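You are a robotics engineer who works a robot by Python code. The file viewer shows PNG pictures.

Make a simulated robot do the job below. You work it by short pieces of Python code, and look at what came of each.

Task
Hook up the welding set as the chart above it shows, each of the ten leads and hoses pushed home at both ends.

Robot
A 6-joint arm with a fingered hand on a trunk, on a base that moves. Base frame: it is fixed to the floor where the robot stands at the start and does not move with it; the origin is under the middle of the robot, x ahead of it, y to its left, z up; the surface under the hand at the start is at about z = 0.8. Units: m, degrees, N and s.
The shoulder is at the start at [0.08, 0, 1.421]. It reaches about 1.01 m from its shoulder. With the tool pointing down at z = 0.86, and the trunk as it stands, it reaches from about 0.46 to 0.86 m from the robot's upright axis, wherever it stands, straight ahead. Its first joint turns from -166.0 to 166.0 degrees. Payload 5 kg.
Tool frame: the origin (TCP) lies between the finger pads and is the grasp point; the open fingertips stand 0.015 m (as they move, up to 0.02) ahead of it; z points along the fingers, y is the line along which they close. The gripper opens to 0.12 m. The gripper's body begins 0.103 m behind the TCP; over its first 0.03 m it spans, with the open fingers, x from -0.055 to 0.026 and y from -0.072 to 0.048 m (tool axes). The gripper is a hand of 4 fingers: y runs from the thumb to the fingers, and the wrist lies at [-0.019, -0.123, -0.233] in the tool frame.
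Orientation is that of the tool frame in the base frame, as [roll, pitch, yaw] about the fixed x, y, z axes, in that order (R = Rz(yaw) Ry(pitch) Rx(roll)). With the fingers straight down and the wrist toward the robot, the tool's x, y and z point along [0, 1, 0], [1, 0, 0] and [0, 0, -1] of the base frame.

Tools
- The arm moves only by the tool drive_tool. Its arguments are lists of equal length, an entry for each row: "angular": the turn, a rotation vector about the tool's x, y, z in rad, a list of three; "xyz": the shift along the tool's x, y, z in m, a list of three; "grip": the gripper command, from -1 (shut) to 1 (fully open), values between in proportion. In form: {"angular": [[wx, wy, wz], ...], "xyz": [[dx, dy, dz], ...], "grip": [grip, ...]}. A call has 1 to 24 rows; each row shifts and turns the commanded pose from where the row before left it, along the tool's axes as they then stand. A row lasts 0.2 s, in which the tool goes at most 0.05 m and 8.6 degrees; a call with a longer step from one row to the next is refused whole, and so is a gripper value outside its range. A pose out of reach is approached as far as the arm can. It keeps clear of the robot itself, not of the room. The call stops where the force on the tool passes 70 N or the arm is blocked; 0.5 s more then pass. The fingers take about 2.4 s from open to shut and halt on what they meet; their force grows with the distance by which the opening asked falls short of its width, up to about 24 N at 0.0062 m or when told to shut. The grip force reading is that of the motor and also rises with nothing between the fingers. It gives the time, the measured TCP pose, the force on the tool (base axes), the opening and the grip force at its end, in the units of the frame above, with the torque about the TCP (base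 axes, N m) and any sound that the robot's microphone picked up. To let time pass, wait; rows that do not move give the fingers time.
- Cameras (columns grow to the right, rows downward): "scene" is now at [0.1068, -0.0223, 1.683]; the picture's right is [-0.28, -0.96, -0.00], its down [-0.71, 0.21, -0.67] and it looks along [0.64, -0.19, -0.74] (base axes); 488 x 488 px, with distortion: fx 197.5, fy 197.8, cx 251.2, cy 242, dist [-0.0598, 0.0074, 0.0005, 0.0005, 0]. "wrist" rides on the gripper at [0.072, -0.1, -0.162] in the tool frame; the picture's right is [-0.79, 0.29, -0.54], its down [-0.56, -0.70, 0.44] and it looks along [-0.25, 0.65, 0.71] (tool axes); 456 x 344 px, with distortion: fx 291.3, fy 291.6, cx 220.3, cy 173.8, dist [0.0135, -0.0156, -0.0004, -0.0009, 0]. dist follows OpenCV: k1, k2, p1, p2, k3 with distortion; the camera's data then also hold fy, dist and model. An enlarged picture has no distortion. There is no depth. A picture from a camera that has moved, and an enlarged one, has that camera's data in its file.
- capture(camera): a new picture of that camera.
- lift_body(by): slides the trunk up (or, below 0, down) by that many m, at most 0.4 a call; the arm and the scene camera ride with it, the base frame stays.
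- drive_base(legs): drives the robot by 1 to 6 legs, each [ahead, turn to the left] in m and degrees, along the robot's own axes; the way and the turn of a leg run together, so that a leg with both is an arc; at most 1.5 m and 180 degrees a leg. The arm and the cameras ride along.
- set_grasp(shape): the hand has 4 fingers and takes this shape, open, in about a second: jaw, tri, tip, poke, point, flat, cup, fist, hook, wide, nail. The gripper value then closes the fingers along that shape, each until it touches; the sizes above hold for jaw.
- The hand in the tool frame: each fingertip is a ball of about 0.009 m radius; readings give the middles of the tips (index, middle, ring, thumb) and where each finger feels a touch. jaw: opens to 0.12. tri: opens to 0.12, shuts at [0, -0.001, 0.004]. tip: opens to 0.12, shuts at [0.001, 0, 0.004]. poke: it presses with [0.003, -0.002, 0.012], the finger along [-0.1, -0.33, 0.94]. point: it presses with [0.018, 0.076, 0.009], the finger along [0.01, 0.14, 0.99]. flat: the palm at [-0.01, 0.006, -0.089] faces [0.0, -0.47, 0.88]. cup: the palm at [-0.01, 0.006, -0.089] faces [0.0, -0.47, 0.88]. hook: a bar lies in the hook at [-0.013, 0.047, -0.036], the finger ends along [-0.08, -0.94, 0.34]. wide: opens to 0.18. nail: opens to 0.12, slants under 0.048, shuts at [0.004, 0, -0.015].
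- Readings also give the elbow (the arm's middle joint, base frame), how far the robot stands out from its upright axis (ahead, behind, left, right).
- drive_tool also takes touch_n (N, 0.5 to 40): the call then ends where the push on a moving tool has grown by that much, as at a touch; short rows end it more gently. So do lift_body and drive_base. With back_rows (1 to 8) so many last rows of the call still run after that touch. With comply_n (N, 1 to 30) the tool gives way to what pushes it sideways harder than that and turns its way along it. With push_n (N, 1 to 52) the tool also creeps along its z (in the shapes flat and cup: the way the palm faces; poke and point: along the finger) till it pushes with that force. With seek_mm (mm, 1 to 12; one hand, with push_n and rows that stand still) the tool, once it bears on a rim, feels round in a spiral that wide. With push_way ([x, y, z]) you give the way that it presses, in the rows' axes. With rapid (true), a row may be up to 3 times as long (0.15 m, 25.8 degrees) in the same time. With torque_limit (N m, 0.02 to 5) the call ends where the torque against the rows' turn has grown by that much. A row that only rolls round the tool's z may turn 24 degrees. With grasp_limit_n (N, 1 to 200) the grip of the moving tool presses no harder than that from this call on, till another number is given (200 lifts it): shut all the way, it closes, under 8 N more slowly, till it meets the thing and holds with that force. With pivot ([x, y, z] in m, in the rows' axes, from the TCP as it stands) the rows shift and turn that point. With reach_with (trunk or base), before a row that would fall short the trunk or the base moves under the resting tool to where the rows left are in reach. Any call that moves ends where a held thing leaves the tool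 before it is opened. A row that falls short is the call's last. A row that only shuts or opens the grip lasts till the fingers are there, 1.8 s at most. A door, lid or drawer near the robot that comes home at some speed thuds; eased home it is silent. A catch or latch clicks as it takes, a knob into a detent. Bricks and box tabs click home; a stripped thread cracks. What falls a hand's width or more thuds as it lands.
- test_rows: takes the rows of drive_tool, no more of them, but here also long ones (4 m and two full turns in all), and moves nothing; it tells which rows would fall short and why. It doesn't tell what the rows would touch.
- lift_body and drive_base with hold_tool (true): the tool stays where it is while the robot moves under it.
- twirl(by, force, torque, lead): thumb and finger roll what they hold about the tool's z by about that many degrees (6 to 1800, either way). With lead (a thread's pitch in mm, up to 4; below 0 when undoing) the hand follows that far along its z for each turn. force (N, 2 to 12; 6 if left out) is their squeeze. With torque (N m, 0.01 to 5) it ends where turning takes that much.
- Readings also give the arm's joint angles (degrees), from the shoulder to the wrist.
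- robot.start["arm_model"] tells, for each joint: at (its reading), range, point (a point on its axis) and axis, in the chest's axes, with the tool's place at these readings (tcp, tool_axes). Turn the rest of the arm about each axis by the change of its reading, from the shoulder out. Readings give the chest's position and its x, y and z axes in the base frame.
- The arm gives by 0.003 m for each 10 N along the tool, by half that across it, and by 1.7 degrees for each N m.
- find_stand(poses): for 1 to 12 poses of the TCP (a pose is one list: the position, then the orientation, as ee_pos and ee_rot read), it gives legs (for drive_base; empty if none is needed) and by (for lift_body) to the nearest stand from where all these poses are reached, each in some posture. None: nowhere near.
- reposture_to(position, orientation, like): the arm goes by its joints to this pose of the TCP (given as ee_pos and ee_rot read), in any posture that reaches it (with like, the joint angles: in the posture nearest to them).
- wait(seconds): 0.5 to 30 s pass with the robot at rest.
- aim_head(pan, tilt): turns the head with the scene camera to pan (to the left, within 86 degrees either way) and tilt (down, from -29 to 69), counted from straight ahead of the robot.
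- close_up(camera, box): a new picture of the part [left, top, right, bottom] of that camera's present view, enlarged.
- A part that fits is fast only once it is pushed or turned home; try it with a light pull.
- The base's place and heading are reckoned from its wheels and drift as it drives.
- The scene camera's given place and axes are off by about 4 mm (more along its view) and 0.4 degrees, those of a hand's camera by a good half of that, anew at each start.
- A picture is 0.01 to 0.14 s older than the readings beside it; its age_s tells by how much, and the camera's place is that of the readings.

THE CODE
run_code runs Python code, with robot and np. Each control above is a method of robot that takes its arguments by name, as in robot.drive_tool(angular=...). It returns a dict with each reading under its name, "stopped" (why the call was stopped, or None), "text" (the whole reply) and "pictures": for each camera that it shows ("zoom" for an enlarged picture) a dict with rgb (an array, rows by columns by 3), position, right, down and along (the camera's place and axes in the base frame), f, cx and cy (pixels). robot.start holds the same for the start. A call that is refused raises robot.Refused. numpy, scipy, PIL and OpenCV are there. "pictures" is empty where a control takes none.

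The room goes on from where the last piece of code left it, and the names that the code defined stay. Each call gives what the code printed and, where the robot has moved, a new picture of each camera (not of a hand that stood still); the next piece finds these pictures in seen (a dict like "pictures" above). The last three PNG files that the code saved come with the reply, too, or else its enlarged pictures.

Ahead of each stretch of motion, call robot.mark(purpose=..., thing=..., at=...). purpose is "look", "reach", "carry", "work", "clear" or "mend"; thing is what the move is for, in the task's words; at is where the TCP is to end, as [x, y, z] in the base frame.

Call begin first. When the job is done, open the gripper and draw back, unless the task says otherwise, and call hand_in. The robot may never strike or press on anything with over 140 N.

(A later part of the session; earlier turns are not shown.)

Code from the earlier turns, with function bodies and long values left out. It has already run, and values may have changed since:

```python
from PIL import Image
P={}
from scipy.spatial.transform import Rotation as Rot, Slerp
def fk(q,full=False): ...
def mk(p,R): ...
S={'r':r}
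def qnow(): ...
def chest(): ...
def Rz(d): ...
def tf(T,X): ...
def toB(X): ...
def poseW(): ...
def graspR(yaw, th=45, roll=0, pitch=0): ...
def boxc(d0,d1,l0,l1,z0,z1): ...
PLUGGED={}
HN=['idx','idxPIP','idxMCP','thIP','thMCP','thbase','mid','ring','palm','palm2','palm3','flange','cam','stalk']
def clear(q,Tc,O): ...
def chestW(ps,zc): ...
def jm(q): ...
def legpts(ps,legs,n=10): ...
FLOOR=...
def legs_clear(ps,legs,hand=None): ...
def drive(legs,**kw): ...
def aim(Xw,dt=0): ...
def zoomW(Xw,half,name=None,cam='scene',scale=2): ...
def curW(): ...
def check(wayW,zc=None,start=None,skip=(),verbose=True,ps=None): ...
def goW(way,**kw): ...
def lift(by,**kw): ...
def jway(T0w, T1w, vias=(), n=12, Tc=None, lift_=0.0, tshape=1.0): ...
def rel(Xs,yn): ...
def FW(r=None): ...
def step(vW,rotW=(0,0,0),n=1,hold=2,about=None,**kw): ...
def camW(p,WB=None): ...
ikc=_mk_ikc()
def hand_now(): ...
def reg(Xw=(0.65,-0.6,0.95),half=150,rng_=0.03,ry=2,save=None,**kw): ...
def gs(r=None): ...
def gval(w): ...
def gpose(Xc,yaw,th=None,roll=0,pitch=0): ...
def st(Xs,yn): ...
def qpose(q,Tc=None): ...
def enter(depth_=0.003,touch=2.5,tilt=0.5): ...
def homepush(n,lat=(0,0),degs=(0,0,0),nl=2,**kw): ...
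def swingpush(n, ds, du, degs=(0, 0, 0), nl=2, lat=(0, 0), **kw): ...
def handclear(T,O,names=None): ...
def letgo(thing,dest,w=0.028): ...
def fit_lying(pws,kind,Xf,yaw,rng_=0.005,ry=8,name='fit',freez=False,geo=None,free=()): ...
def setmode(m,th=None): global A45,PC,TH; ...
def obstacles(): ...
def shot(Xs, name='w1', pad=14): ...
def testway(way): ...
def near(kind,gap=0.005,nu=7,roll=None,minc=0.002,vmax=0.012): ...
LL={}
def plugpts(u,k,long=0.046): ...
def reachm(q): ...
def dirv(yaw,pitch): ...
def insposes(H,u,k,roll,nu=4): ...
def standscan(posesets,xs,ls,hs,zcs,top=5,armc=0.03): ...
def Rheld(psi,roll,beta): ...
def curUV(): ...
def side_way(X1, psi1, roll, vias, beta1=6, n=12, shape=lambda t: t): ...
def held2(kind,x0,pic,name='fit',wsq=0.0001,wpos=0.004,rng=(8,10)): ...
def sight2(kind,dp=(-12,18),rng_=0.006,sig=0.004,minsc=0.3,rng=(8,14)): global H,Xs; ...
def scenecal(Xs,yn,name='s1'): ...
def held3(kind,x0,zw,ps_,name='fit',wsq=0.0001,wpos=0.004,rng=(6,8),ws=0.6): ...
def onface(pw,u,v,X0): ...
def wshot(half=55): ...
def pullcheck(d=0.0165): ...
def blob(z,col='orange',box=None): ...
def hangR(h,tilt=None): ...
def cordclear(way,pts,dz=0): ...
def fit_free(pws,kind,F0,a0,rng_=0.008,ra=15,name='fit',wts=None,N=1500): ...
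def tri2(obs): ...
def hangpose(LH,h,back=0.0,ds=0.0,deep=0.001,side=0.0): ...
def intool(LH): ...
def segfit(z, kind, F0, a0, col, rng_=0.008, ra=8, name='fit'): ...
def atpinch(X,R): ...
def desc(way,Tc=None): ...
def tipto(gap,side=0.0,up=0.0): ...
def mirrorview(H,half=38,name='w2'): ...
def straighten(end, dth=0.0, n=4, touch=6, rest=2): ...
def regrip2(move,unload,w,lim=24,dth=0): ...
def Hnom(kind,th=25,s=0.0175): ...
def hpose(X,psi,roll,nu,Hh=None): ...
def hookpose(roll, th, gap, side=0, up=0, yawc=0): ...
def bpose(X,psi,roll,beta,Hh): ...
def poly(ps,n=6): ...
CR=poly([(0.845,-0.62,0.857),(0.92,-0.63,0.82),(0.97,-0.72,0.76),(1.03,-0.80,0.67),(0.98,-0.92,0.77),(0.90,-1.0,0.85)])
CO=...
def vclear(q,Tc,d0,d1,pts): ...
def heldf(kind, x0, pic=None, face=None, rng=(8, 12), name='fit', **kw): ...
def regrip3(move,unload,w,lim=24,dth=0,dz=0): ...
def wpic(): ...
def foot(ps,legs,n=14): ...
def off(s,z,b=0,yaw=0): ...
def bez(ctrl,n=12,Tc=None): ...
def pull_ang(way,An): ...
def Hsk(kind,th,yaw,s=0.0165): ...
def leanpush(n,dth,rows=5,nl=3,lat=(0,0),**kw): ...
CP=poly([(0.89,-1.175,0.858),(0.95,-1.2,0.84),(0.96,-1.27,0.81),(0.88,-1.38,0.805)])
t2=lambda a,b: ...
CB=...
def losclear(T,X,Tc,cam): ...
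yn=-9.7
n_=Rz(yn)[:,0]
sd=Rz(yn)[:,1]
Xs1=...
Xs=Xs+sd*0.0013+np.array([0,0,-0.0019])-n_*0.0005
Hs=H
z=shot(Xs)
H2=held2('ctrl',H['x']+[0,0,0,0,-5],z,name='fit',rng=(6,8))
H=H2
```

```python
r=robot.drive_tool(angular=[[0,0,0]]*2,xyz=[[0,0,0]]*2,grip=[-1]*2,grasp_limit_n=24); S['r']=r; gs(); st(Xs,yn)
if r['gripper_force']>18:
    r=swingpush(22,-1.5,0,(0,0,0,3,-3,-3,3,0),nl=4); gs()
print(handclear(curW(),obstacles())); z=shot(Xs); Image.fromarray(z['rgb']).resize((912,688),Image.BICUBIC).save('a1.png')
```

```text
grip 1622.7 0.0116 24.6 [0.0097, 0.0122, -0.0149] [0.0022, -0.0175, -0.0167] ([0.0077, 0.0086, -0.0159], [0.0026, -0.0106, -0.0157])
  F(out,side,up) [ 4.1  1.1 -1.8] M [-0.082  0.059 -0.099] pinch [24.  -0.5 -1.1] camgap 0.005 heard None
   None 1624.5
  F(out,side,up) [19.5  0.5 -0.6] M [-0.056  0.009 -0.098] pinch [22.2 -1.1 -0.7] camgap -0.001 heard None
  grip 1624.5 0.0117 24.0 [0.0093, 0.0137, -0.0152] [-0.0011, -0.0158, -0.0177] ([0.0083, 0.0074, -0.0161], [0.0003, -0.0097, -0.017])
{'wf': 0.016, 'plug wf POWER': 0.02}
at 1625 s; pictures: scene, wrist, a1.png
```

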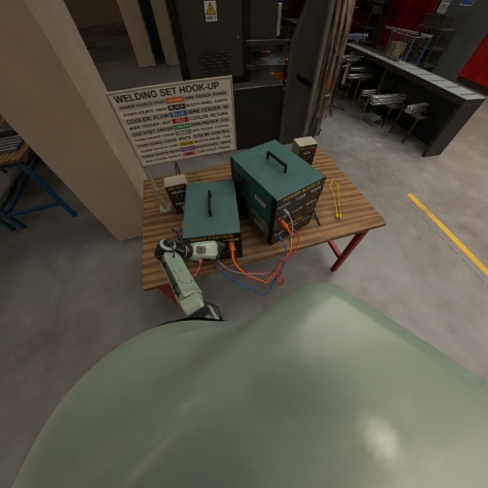

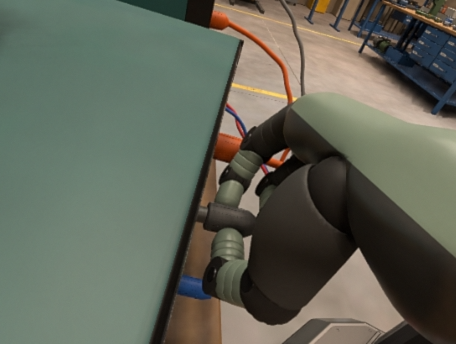

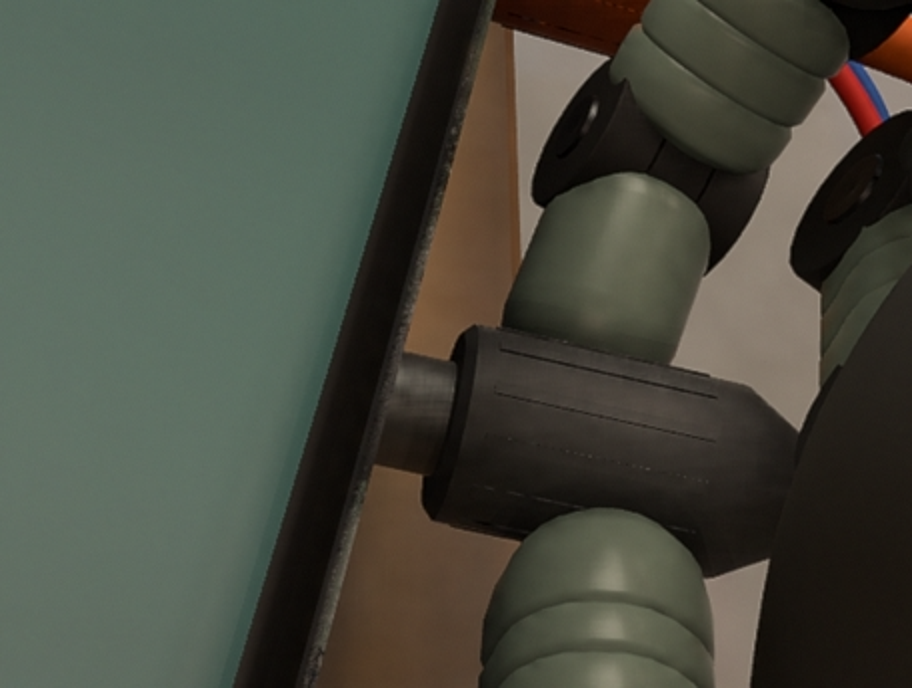

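```python
r=swingpush(23,-4,-0.8,(0,0,0,2,2,0),nl=3); gs()
print(handclear(curW(),obstacles())); z=shot(Xs); Image.fromarray(z['rgb']).resize((912,688),Image.BICUBIC).save('a1.png')
```

```text
None 1625.9
  F(out,side,up) [19.   1.5  0.4] M [-0.006 -0.041 -0.001] pinch [18.5 -2.8 -0.9] camgap -0.011 heard None
  grip 1625.9 0.0113 24.2 [0.009, 0.0124, -0.0147] [-0.0023, -0.0156, -0.0185] ([0.0078, 0.0079, -0.0164], [-0.0001, -0.0103, -0.0175])
{'wf': 0.009, 'plug wf POWER': 0.022}
at 1626 s; pictures: scene, wrist, a1.png
```

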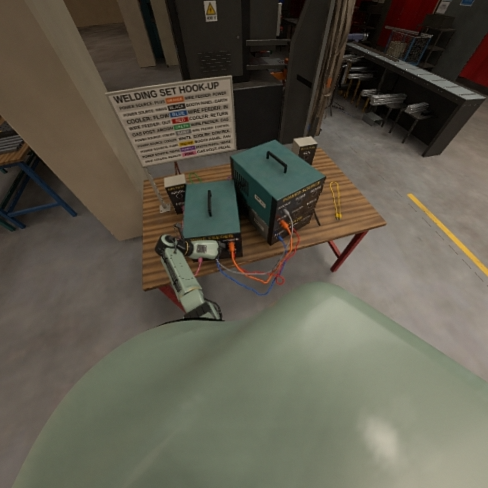

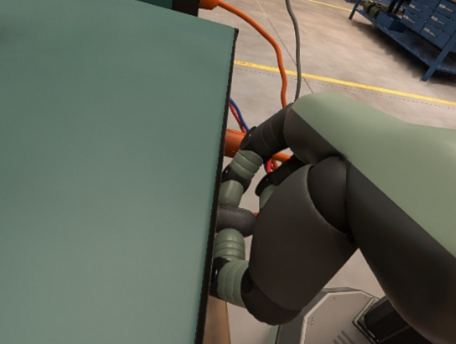

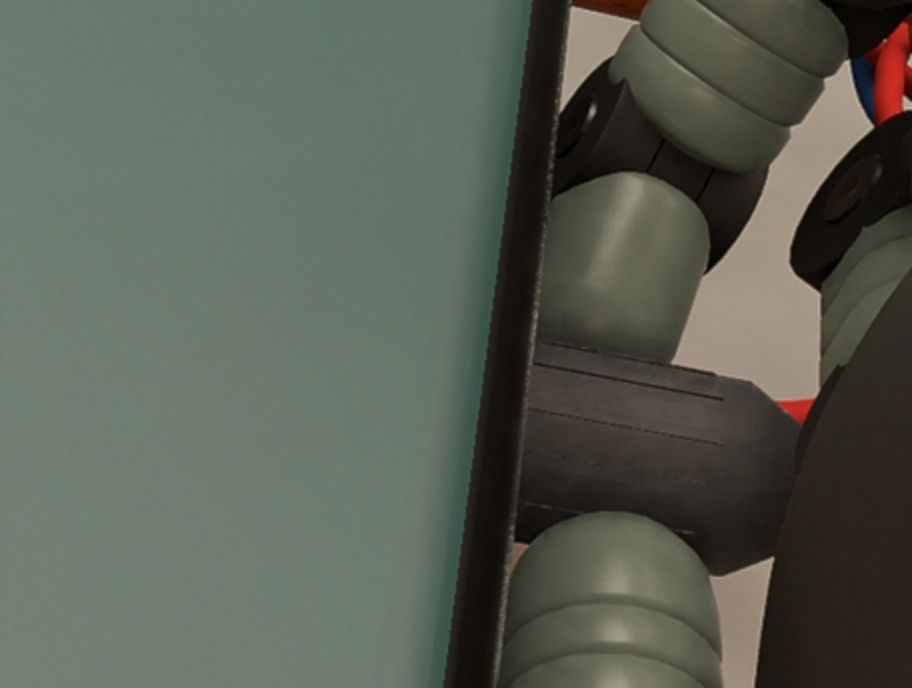

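```python
r=swingpush(24,0,0.8,(0,0,2,-2,0),nl=2); gs()
print(handclear(curW(),obstacles())); z=zoomW(Xs,22,'a1',scale=2)
```

```text
None 1627.3
  F(out,side,up) [21.9  0.3  0.9] M [-0.048 -0.083 -0.101] pinch [14.4 -3.3 -1. ] camgap -0.019 heard snap
  grip 1627.3 0.0114 24.1 [0.0094, 0.0138, -0.0151] [-0.0023, -0.0156, -0.0185] ([0.0074, 0.0079, -0.0158], [-0.0011, -0.0099, -0.0177])
{'wf': 0.004, 'plug wf POWER': 0.022}
at 1627 s; pictures: scene, wrist, a1.png
```

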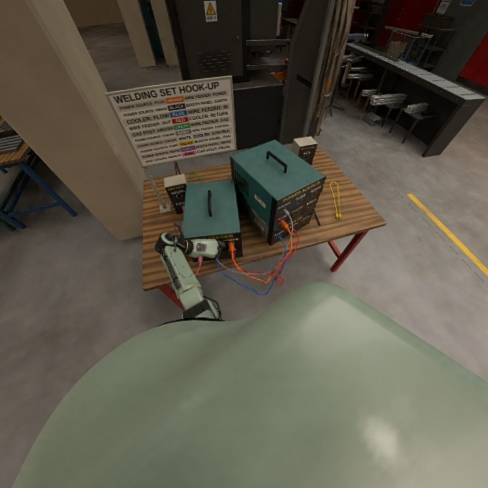

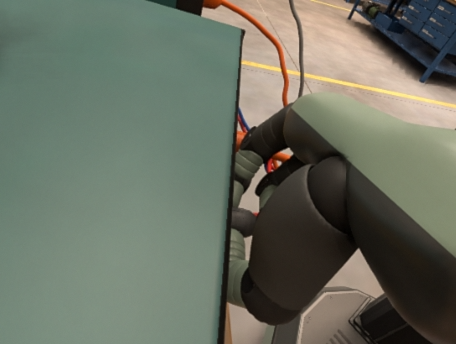

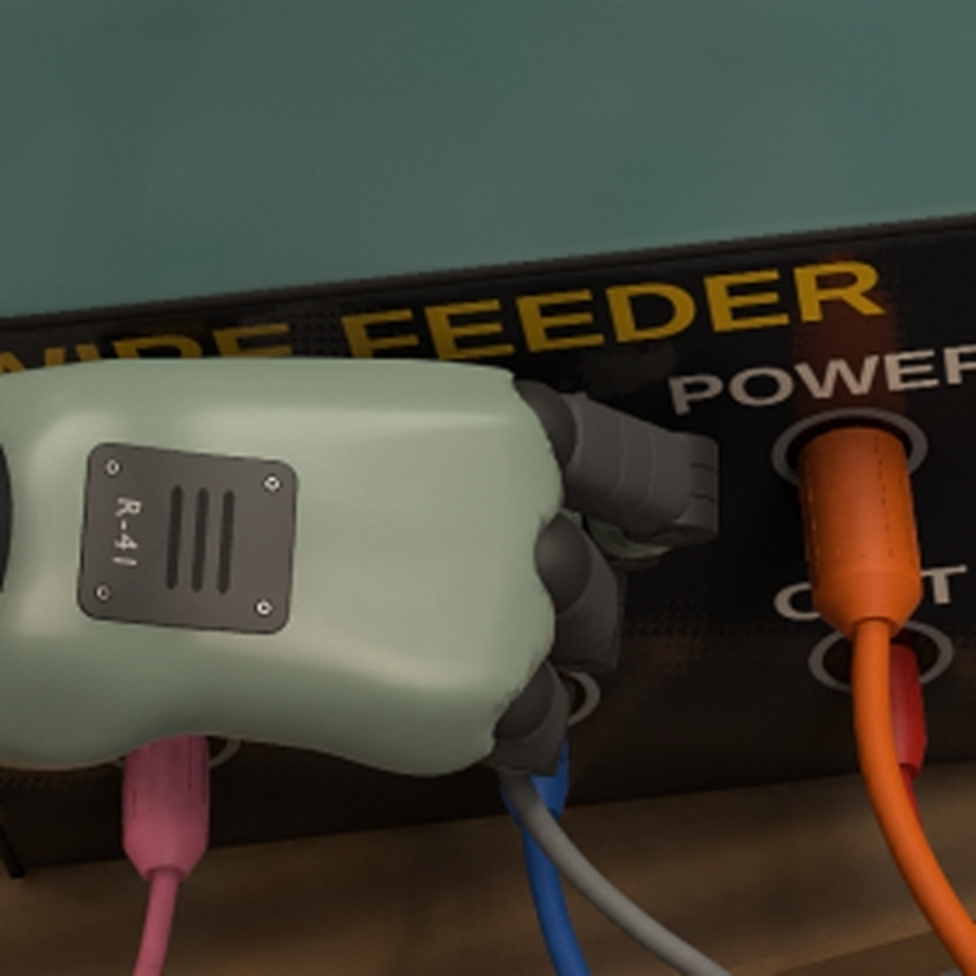

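```python
pullcheck(0.0155); st(Xs,yn); gs()
th_=TH
for th in (15,24):
  setmode('nail',th)
  for psi in (-70,-55,-40):
    G=gpose([0.272,-0.92,0.815],psi); Tp=G.copy(); Tp[2,3]+=0.04; G2=gpose([0.22,-0.94,0.811],psi); print('th',th,'psi',psi,handclear(G,obstacles()))
    standscan([Tp,G,G2],[-0.32,-0.24,-0.16],[-0.7,-0.55,-0.4],[0,-30],[1.4,1.5,1.55],top=2,armc=0.015)
setmode('nail',th_)
```

```text
None 1628.4 TCP W [ 0.8658 -1.0806  0.9317] {}
  F W [-5.5  2.4 -1.4] T W [-0.059 -0.121 -0.06 ] tips [0.0113, 0.0122, -0.0136] [0.0004, -0.0167, -0.0167]
pull 5.8 N, pinch moved 0.4 mm None
  F(out,side,up) [-5.8  1.4 -1.4] M [-0.012 -0.002 -0.035] pinch [14.8 -2.7 -1.8] camgap -0.015 heard None
  grip 1628.4 0.01 24.0 [0.0113, 0.0122, -0.0136] [0.0004, -0.0167, -0.0167] ([0.0099, 0.0081, -0.0152], [0.0023, -0.0109, -0.0156])
th 15 psi -70 {'table': 0.005}
th 15 psi -55 {'table': 0.005}
m 31 [-0.16 -0.55  0.    1.55] armclear 0.02 [[30, 19, 50, -40, -78, 132]]
m 27 [ -0.16  -0.55 -30.     1.55] armclear 0.02 [[-5, 17, 53, -39, -81, 135]]
th 15 psi -40 {'table': 0.005}
m 41 [ -0.16  -0.4  -30.     1.5 ] armclear 0.05 [[11, 22, 55, -41, -67, 107]]
m 39 [-0.16 -0.55  0.    1.55] armclear 0.05 [[31, 12, 60, -42, -70, 118]]
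th 24 psi -70 {'table': 0.005}
m 22 [-0.16 -0.4   0.    1.4 ] armclear 0.02 [[41, 29, 57, -43, -88, 129]]
m 20 [-0.16 -0.55  0.    1.5 ] armclear 0.02 [[28, 18, 57, -42, -89, 146]]
th 24 psi -55 {'table': 0.005}
m 35 [ -0.16  -0.4  -30.     1.5 ] armclear 0.05 [[9, 24, 49, -46, -69, 130]]
m 32 [-0.24 -0.4   0.    1.4 ] armclear 0.05 [[38, 34, 49, -43, -78, 123]]
th 24 psi -40 {'table': 0.005}
m 46 [-0.16 -0.55  0.    1.55] armclear 0.08 [[31, 8, 63, -46, -63, 126]]
m 45 [ -0.16  -0.4  -30.     1.5 ] armclear 0.08 [[12, 17, 59, -43, -60, 114]]
at 1628 s; pictures: scene, wrist
```

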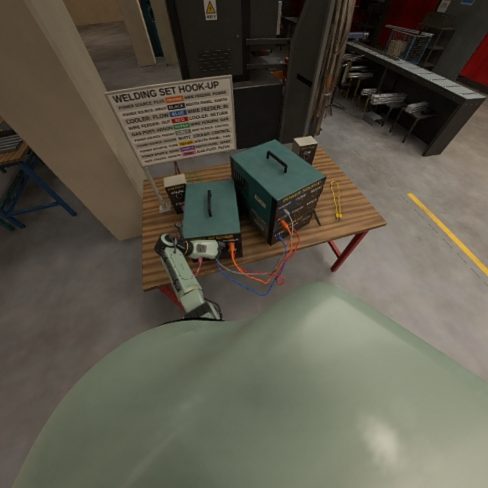

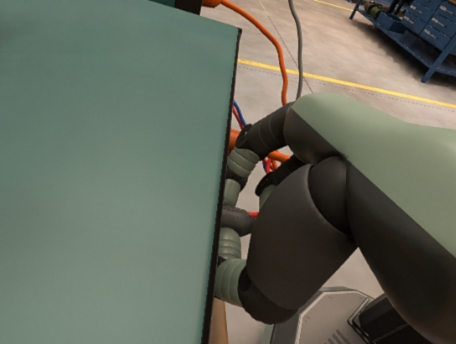

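```python
PLUGGED['wf CONTROL']=(Xs.copy(),yn)
step(-n_*0.004,n=1,hold=0)
QW=np.array([24,10,112,-42,-100,128.]); print(fk(QW)[:3,3].round(2),qpose(QW)[:3,3].round(2))
letgo('grey plug at wire feeder CONTROL',qpose(QW)[:3,3],w=0.031); gs()
T_=curW(); T1=T_.copy(); T1[:3,3]+=-T_[:3,2]*0.03+n_*0.006; T2=T_.copy(); T2[:3,3]+=-T_[:3,2]*0.08+n_*0.03
q2=ikc(np.linalg.inv(S['WB']@chest())@T2); wq=bez([q2,(q2+QW)/2+[0,0,3,0,0,0],QW],4); ck=check(wq,start=T2); print([T[:3,3].round(2).tolist() for T in wq])
if ck and ck[0]>2 and ck[1]>0.02:
    r=goW([T1,T2]+wq,vmax=0.04,quiet=True); print(r['stopped'],qnow().round(0))
z=zoomW((0.92,-0.9,0.9),55,'a3',scale=2)
ps=poseW(); Lg=[[0,-(ps[2]+270)],[1.0,0],[0.86,90],[0.88,0],[0.79,90]]; print(legpts(ps,Lg,1),legs_clear(ps,Lg,hand_now()))
```

```text
None 1628.8 TCP W [ 0.8654 -1.0804  0.9316] {}
  F W [ 1.   0.3 -2.1] T W [-0.026 -0.032 -0.09 ] tips [0.0103, 0.0134, -0.0142] [-0.0003, -0.0167, -0.0162]
[ 0.49 -0.36 -0.43] [ 0.88 -1.04  1.08]
  grip 1630.3 0.0326 0.0 [0.0039, 0.0264, -0.0154] [0.0032, -0.026, -0.0172] None
joint margin 1 [  14.   16.   93.  -51. -114.  118.] clear 0.055 ('wf', 'thIP') max step 3 end q [  24.   10.  112.  -42. -100.  128.]
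[[0.9, -1.09, 1.03], [0.89, -1.07, 1.05], [0.89, -1.06, 1.07], [0.88, -1.04, 1.08]]
[[   1.4903   -1.0613 -270.    ]
 [   1.4903   -0.0613 -270.    ]
 [   0.9428    0.4862 -180.    ]
 [   0.0628    0.4862 -180.    ]
 [  -0.4401   -0.0167  -90.    ]] (np.float64(0.437928975797895), np.float64(-0.024349294527875764))
at 1630 s; pictures: scene, wrist, a3.png
```

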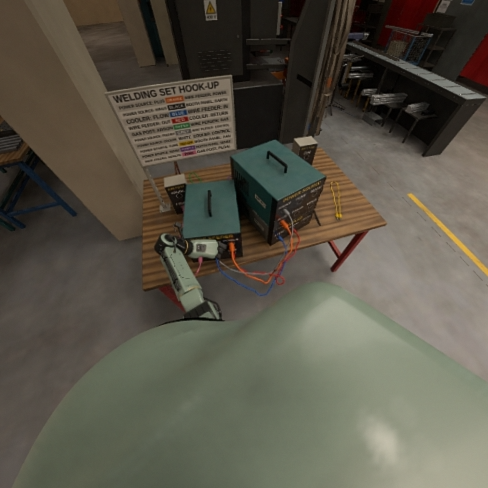

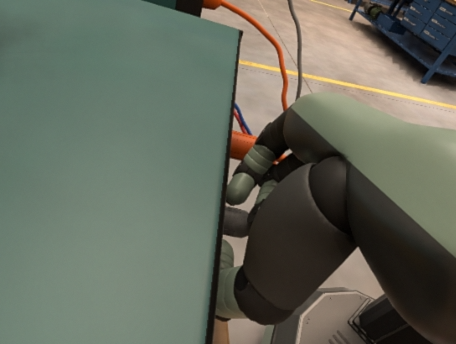

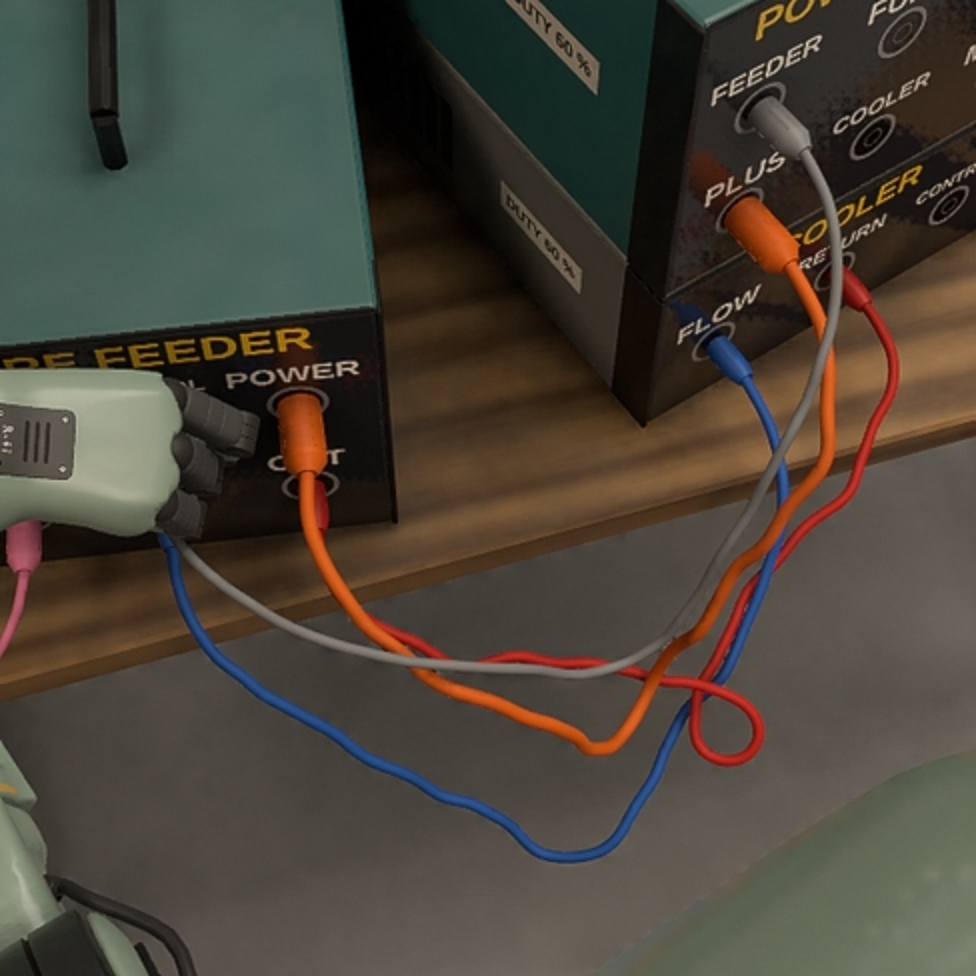

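```python
CG=poly([(0.87,-0.715,1.075),(0.94,-0.72,1.04),(0.99,-0.79,0.93),(1.03,-0.86,0.87),(1.02,-0.95,0.87),(0.97,-1.05,0.92),(0.91,-1.088,0.945)]); CA=np.vstack([CO,CR,CB,CP,CG])
QW=np.array([20,-3,116,-42,-90,128.]); print(fk(QW)[:3,3].round(2),qpose(QW)[:3,3].round(2))
T2=T_.copy(); T2[:3,3]+=-T_[:3,2]*0.06+n_*0.025; T2[:3,:3]=T2[:3,:3]@Rot.from_rotvec([0,np.radians(6),0]).as_matrix()
q2=ikc(np.linalg.inv(S['WB']@chest())@T2); wq=bez([q2,(q2+QW)/2+[0,0,3,0,0,0],QW],4); ck=check(wq,start=T2); print([T[:3,3].round(2).tolist() for T in wq]); ok=testway([T1,T2]+wq)
if ck and ck[0]>2 and ck[1]>0.02 and ok:
    r=goW([T1,T2]+wq,vmax=0.04,quiet=True); print(r['stopped'],qnow().round(0))
z=zoomW((0.92,-0.95,0.9),45,'a3',scale=2)
ps=poseW(); Lg=[[-0.14,-118],[1.08,0],[0.82,84],[0.88,0],[0.79,90]]; print(legpts(ps,Lg,1),legs_clear(ps,Lg,hand_now()))
HX,HR=hand_now(); Pn=legpts(ps,Lg[:2],20); print(min((np.linalg.norm((Rz(p[2])@HX.T).T[:,None]+[p[0],p[1],0]-CA[None],axis=2)-HR[:,None]).min() for p in Pn))
```

```text
[ 0.46 -0.31 -0.49] [ 0.94 -1.07  1.02]
joint margin 8 [  14.   14.   91.  -52. -107.  124.] clear 0.049 ('plug wf CONTROL', 'idx') max step 5 end q [ 20.  -3. 116. -42. -90. 128.]
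[[0.91, -1.09, 1.0], [0.92, -1.08, 1.0], [0.92, -1.07, 1.01], [0.94, -1.07, 1.02]]
every row is in reach
None [ 20.  -3. 116. -42. -90. 128.]
[[   1.5958   -1.1107 -264.0986]
 [   1.4848   -0.0364 -264.0986]
 [   0.9294    0.4654 -180.0986]
 [   0.0494    0.4669 -180.0986]
 [  -0.4544   -0.0352  -90.0986]] (np.float64(0.4424801762951678), np.float64(0.04935422770785264))
0.05285493775279976
at 1633 s; pictures: scene, wrist, a3.png
```

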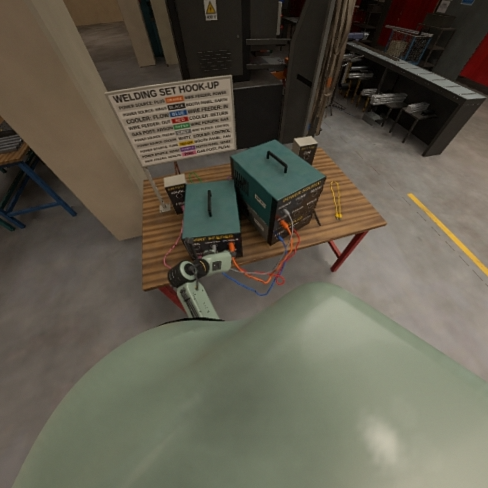

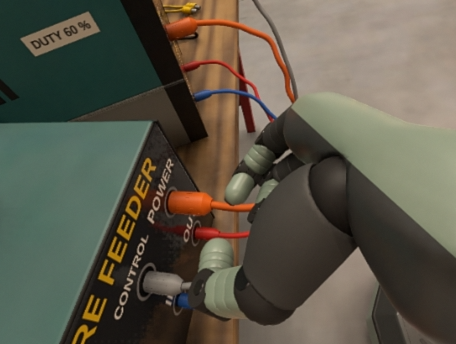

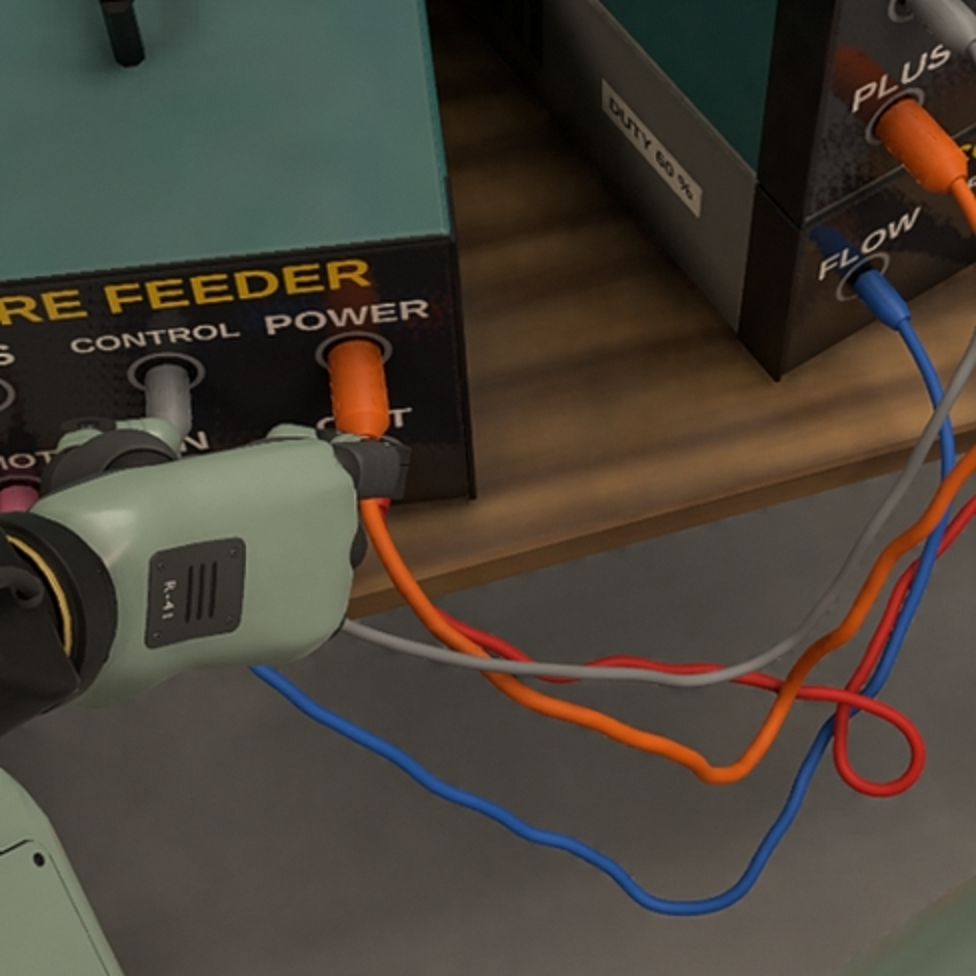

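```python
robot.mark(purpose='reach',thing='white lead plug',at=toB(np.array([0.25,-0.93,0.82])).tolist())
r=drive(Lg[:3]+[[0.5,0]]); aim((0.5,-0.5,0.9))
reg((0.5,-0.55,0.9),half=120,rng_=0.1,ry=5,save='reg')
```

```text
stopped: None | time_s: 1652.4 | ee_pos: [1.428, 1.5102, 1.0211] | force: [-0.6, 0.1, 0.3] | robot x, y, heading: [1.5725, 0.9808, 138.8]
  W [  0.54     0.5187 176.3014]
register [-0.0475 -0.0113  1.3774] score 0.654
  at [  0.4906   0.5084 177.5788]
at 1655 s; pictures: scene, wrist, reg.png
```

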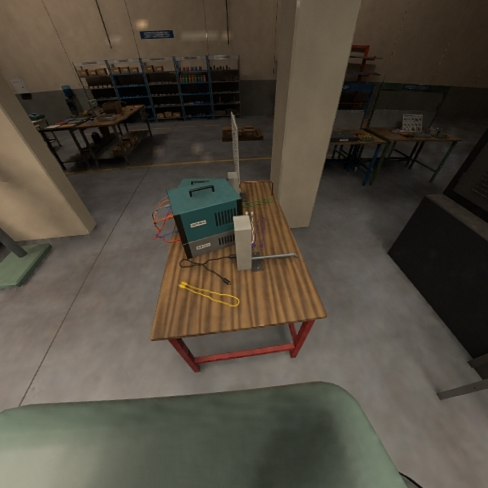

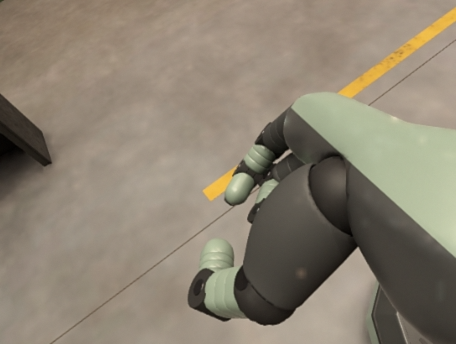

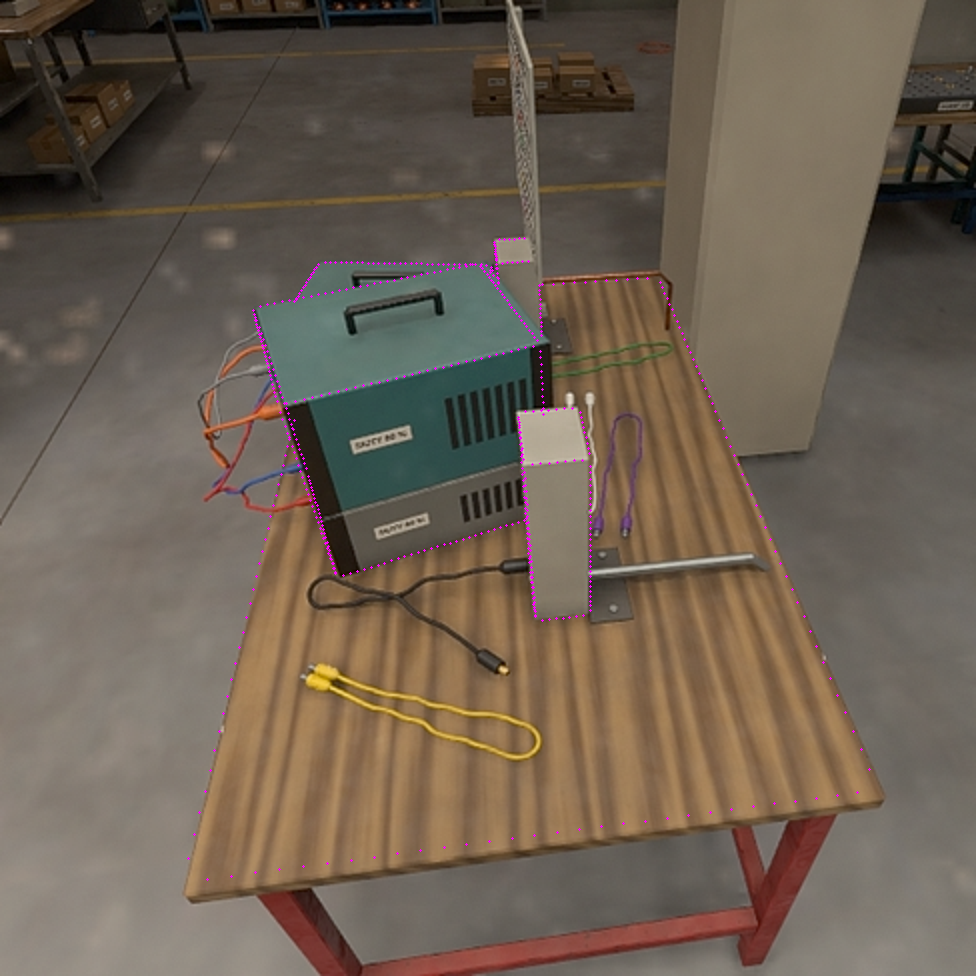

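```python
ps=poseW(); Lg=[[0.4,2.4],[0.81,90],[0.2,0],[0.36,72]]; print(legpts(ps,Lg,1),legs_clear(ps,Lg,hand_now()))
r=drive(Lg); aim((0.3,-0.8,0.85))
reg((0.45,-0.7,0.9),half=140,rng_=0.08,ry=4,save='reg')
z=zoomW((0.26,-0.85,0.81),32,'a1',scale=2)
```

```text
[[  0.0907   0.517  179.9788]
 [ -0.4252   0.0015 269.9788]
 [ -0.4252  -0.1985 269.9788]
 [ -0.2274  -0.471  341.9788]] (np.float64(0.22738620428676876), np.float64(0.19231001512875492))
stopped: stopped in leg 4: the robot was blocked (the scanner: something stands in the base's way); the commanded pose is now the measured one | time_s: 1670.7 | ee_pos: [0.2913, 0.1846, 1.0222] | force: [-0.7, -0.9, -0.3] | robot x, y, heading: [0.392, 0.7278, -67.0]
  W [ -0.2696  -0.4296 -28.1212]
register [ 0.0098 -0.0059 -0.8943] score 0.59
  at [ -0.2589  -0.4342 -29.0155]
at 1673 s; pictures: scene, wrist, reg.png, a1.png
```

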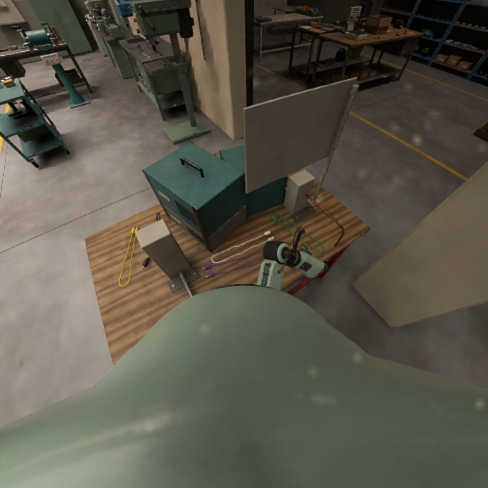

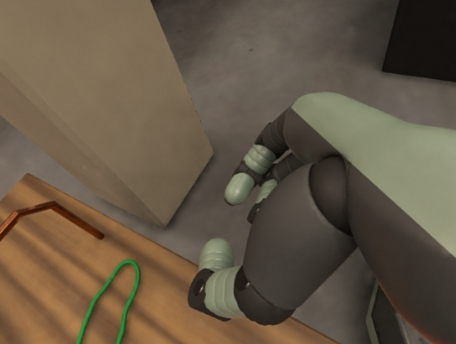

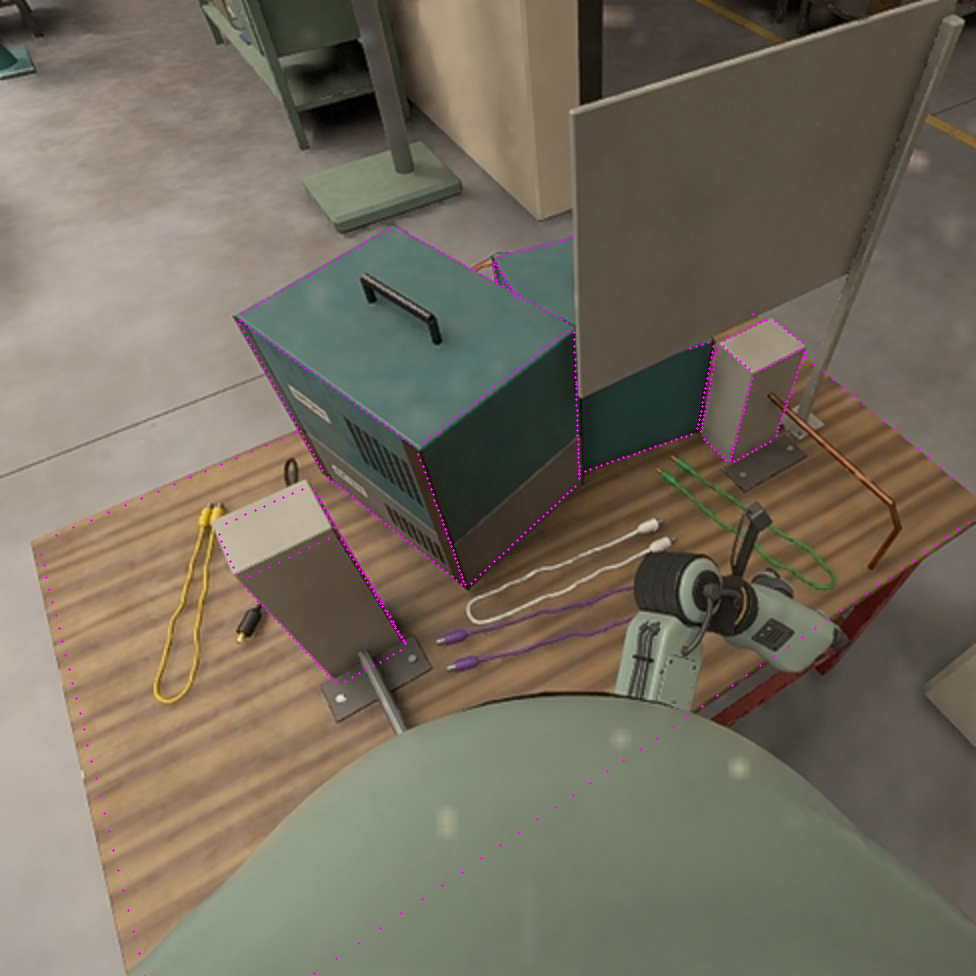

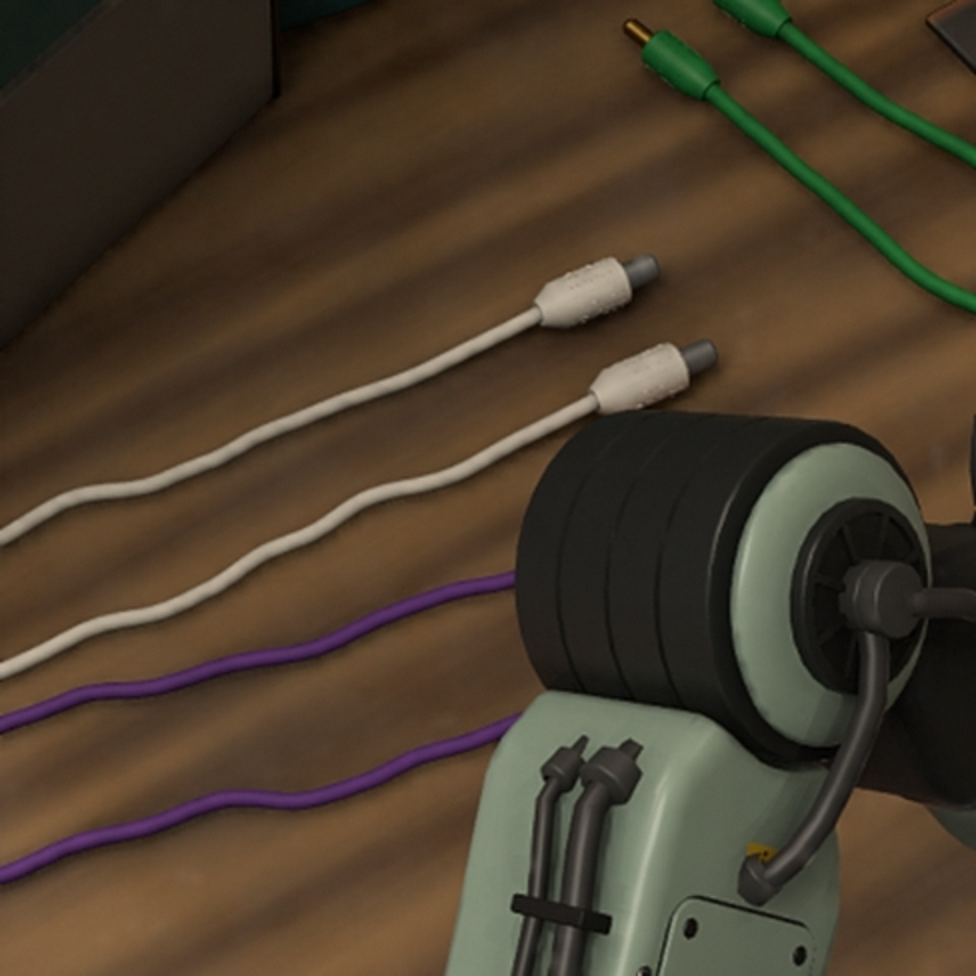

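```python
FLOOR['rail']=boxc(0.04,0.1,-1.45,-0.04,-1,1)
pa=camW(P['a1']); L=fit_lying([pa],'ctrl',LL['wh2']['F'],LL['wh2']['yaw'],rng_=0.012,ry=8); Ln=fit_lying([pa],'ctrl',LL['wh1']['F'],LL['wh1']['yaw'],rng_=0.012,ry=8,name=None)
pe=poseW(); O=obstacles()
for th in (18,24):
  setmode('nail',th)
  for psi in (-70,-58,-45):
    o=[]
    for zc in (1.3,1.36,1.42):
        Tc=chestW(pe,zc); qs=[ikc(np.linalg.inv(Tc)@T) for T in (gpose([0.272,-0.92,0.86],psi),gpose([0.272,-0.92,0.815],psi),gpose([0.21,-0.94,0.811],psi))]
        o.append('unreach' if any(q is None for q in qs) else '%s m%.0f c%.3f'%(qs[1].round(0).astype(int).tolist(),min(jm(q) for q in qs),min(clear(q,Tc,O)[3][:,len(HN):].min() for q in qs)))
    print(th,psi,o)
```

```text
lying F [ 0.2669 -0.9391  0.8102] yaw -97.6 shift [ 0.3  2.5 -2. ] score 0.73
lying F [ 0.311  -0.9444  0.8102] yaw -96.0 shift [ 0.7  2.3 -0.3] score 0.75
18 -70 ['[2, 40, 57, -40, -106, 127] m3 c0.014', '[2, 41, 45, -39, -98, 134] m11 c0.014', 'unreach']
18 -58 ['[2, 34, 67, -41, -102, 115] m8 c0.026', '[2, 34, 57, -41, -94, 121] m15 c0.026', '[2, 37, 42, -41, -85, 129] m23 c0.026']
18 -45 ['[3, 29, 76, -40, -96, 102] m14 c0.046', '[3, 28, 68, -40, -89, 108] m21 c0.046', '[3, 29, 55, -41, -80, 115] m28 c0.046']
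24 -70 ['[0, 37, 61, -44, -104, 130] m6 c0.019', '[0, 38, 49, -42, -96, 138] m13 c0.019', '[0, 44, 27, -42, -84, 148] m13 c0.019']
24 -58 ['[1, 31, 71, -44, -99, 118] m11 c0.046', '[1, 31, 61, -43, -91, 125] m18 c0.046', '[1, 33, 47, -44, -83, 133] m26 c0.046']
24 -45 ['[2, 26, 80, -41, -92, 105] m18 c0.063', '[2, 25, 71, -42, -85, 112] m25 c0.068', '[2, 26, 59, -43, -77, 119] m32 c0.068']
at 1673 s; pictures: fit.png
```

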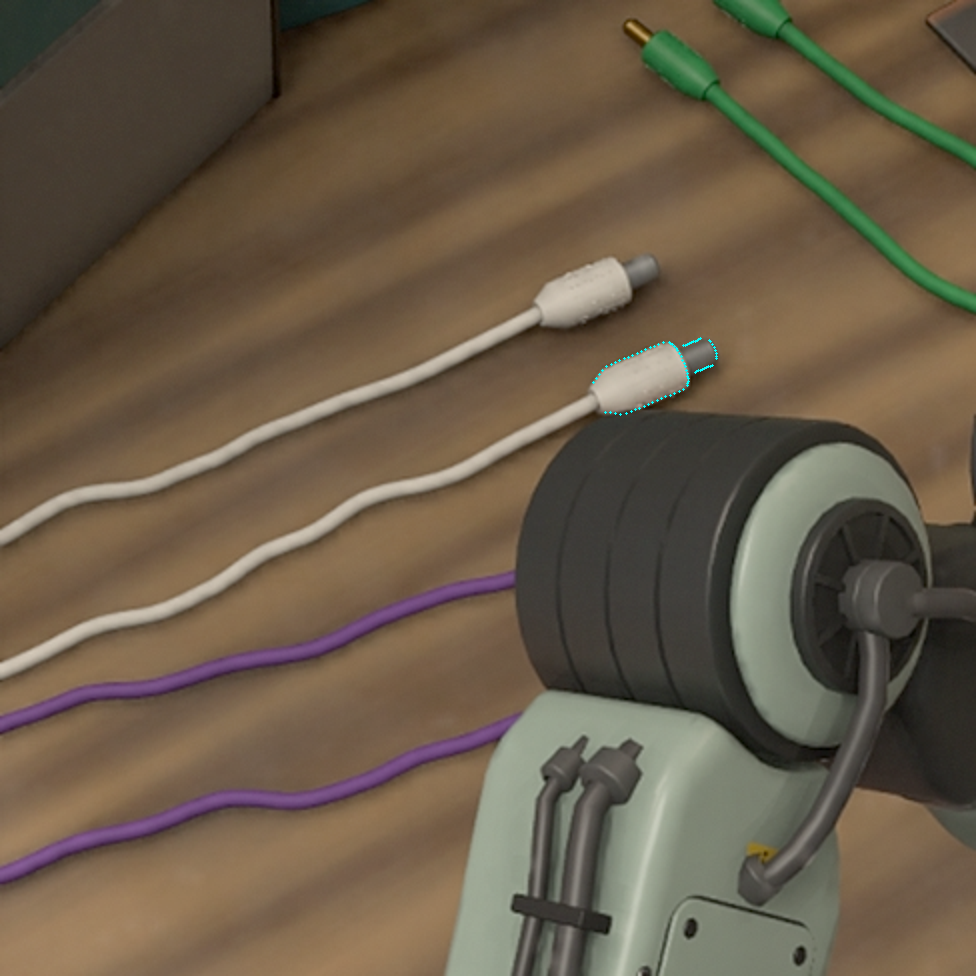

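```python
setmode('nail',24); THT=np.array([0.003,-0.031,-0.017])
def thumbpose(X,psi):
    R=graspR(psi,TH); return mk(np.array(X)-R@THT,R)
Tc=chestW(poseW(),1.385); Tp=thumbpose((0.285,-0.905,0.86),-52)
print(clear(qnow(),Tc,obstacles())[:3],(Tc@fk(qnow()))[:3,3])
lift(-0.125)
way=jway(curW(),Tp,n=6); ck=check(way); print([T[:3,3].round(2).tolist() for T in way])
if ck and ck[0]>3 and ck[1]>0.015:
    r=goW(way,grip=gval(0.042),vmax=0.04,quiet=True); print(r['stopped']); gs()
    z=zoomW(L['F']-L['a']*0.01+[0.02,0,0],75,'w1',cam='wrist',scale=0); pw=camW(z)
    Ln=fit_lying([pw],'ctrl',Ln['F'],Ln['yaw'],rng_=0.008,ry=8,name=None); L=fit_lying([pw],'ctrl',L['F'],L['yaw'],rng_=0.008,ry=8)
```

```text
(np.float64(0.10035354695331339), 'table', 'ring') [-0.004  -0.9245  0.8986]
stopped: None | time_s: 1674.8 | ee_pos: [0.291, 0.1842, 0.8981] | chest position: [0.3896, 0.728, 1.385]
joint margin 20 [ 19.  -3. 115. -42. -90. 128.] clear 0.051 ('table', 'idx') max step 5 end q [  2.  27.  71. -43. -91. 116.]
[[0.04, -0.93, 0.89], [0.09, -0.93, 0.88], [0.13, -0.93, 0.87], [0.17, -0.93, 0.86], [0.22, -0.93, 0.85], [0.26, -0.93, 0.84]]
None
  grip 1676.8 0.0432 0.1 [0.0031, 0.0315, -0.0146] [0.0031, -0.0326, -0.0172] None
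lying F [ 0.3076 -0.9461  0.8102] yaw -97.3 shift [-3.4 -1.7 -1.3] score 0.62
lying F [ 0.2635 -0.9401  0.8102] yaw -101.3 shift [-3.4 -1.  -3.7] score 0.40
at 1677 s; pictures: scene, wrist, fit.png
```

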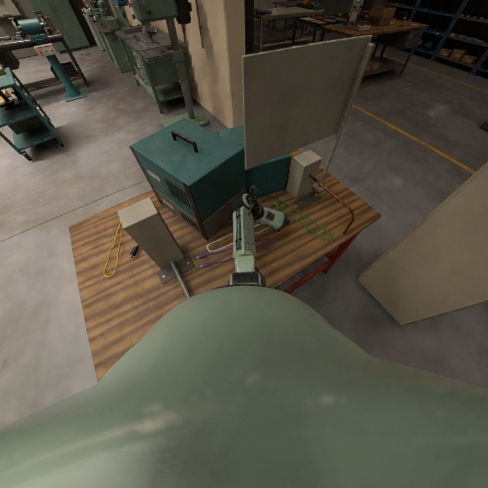

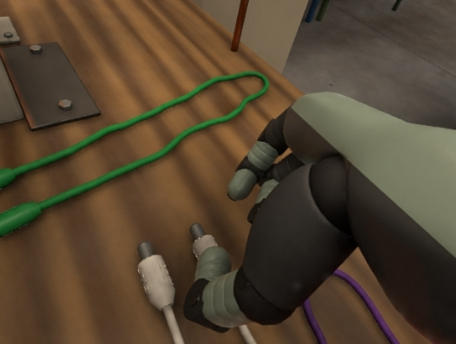

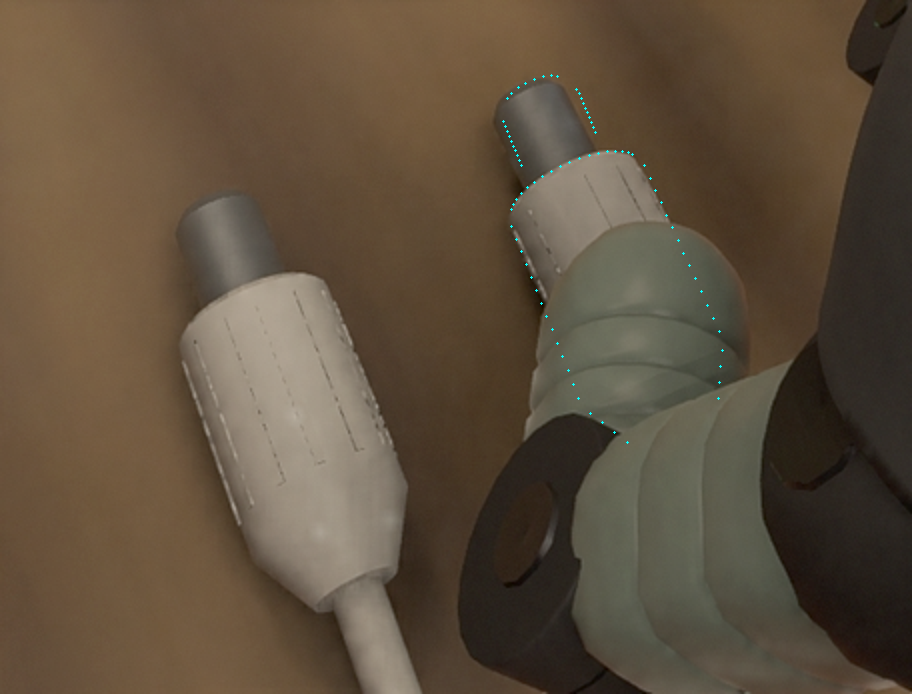

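```python
way=[thumbpose(X,p) for X,p in [((0.288,-0.907,0.835),-52),((0.288,-0.908,0.8215),-52),((0.274,-0.909,0.819),-53),((0.256,-0.912,0.8155),-56),((0.228,-0.918,0.8145),-62),((0.236,-0.912,0.822),-64)]]
ck=check(way)
if ck and ck[0]>3 and ck[1]>0.002:
    robot.mark(purpose='work',thing='white lead plug, turning it to be grasped',at=toB(way[-1][:3,3]).tolist())
    r=goW(way,vmax=0.012,wmax=5,quiet=True,touch_n=6); print(r['stopped'],tf(curW(),THT),r.get('touch')); FW()
z=zoomW((0.22,-0.93,0.81),75,'w1',cam='wrist',scale=2); pw=camW(z)
```

```text
joint margin 21 [  4.  25.  67. -43. -94. 127.] clear 0.006 ('table', 'idx') max step 4 end q [  4.  25.  67. -43. -94. 127.]
None [ 0.2363 -0.9129  0.8199] None
  F W [-0.  -0.3 -0.2] T W [-0.011 -0.034  0.01 ] tips [0.0031, 0.0315, -0.0146] [0.0031, -0.0326, -0.0172]
at 1682 s; pictures: scene, wrist, w1.png
```

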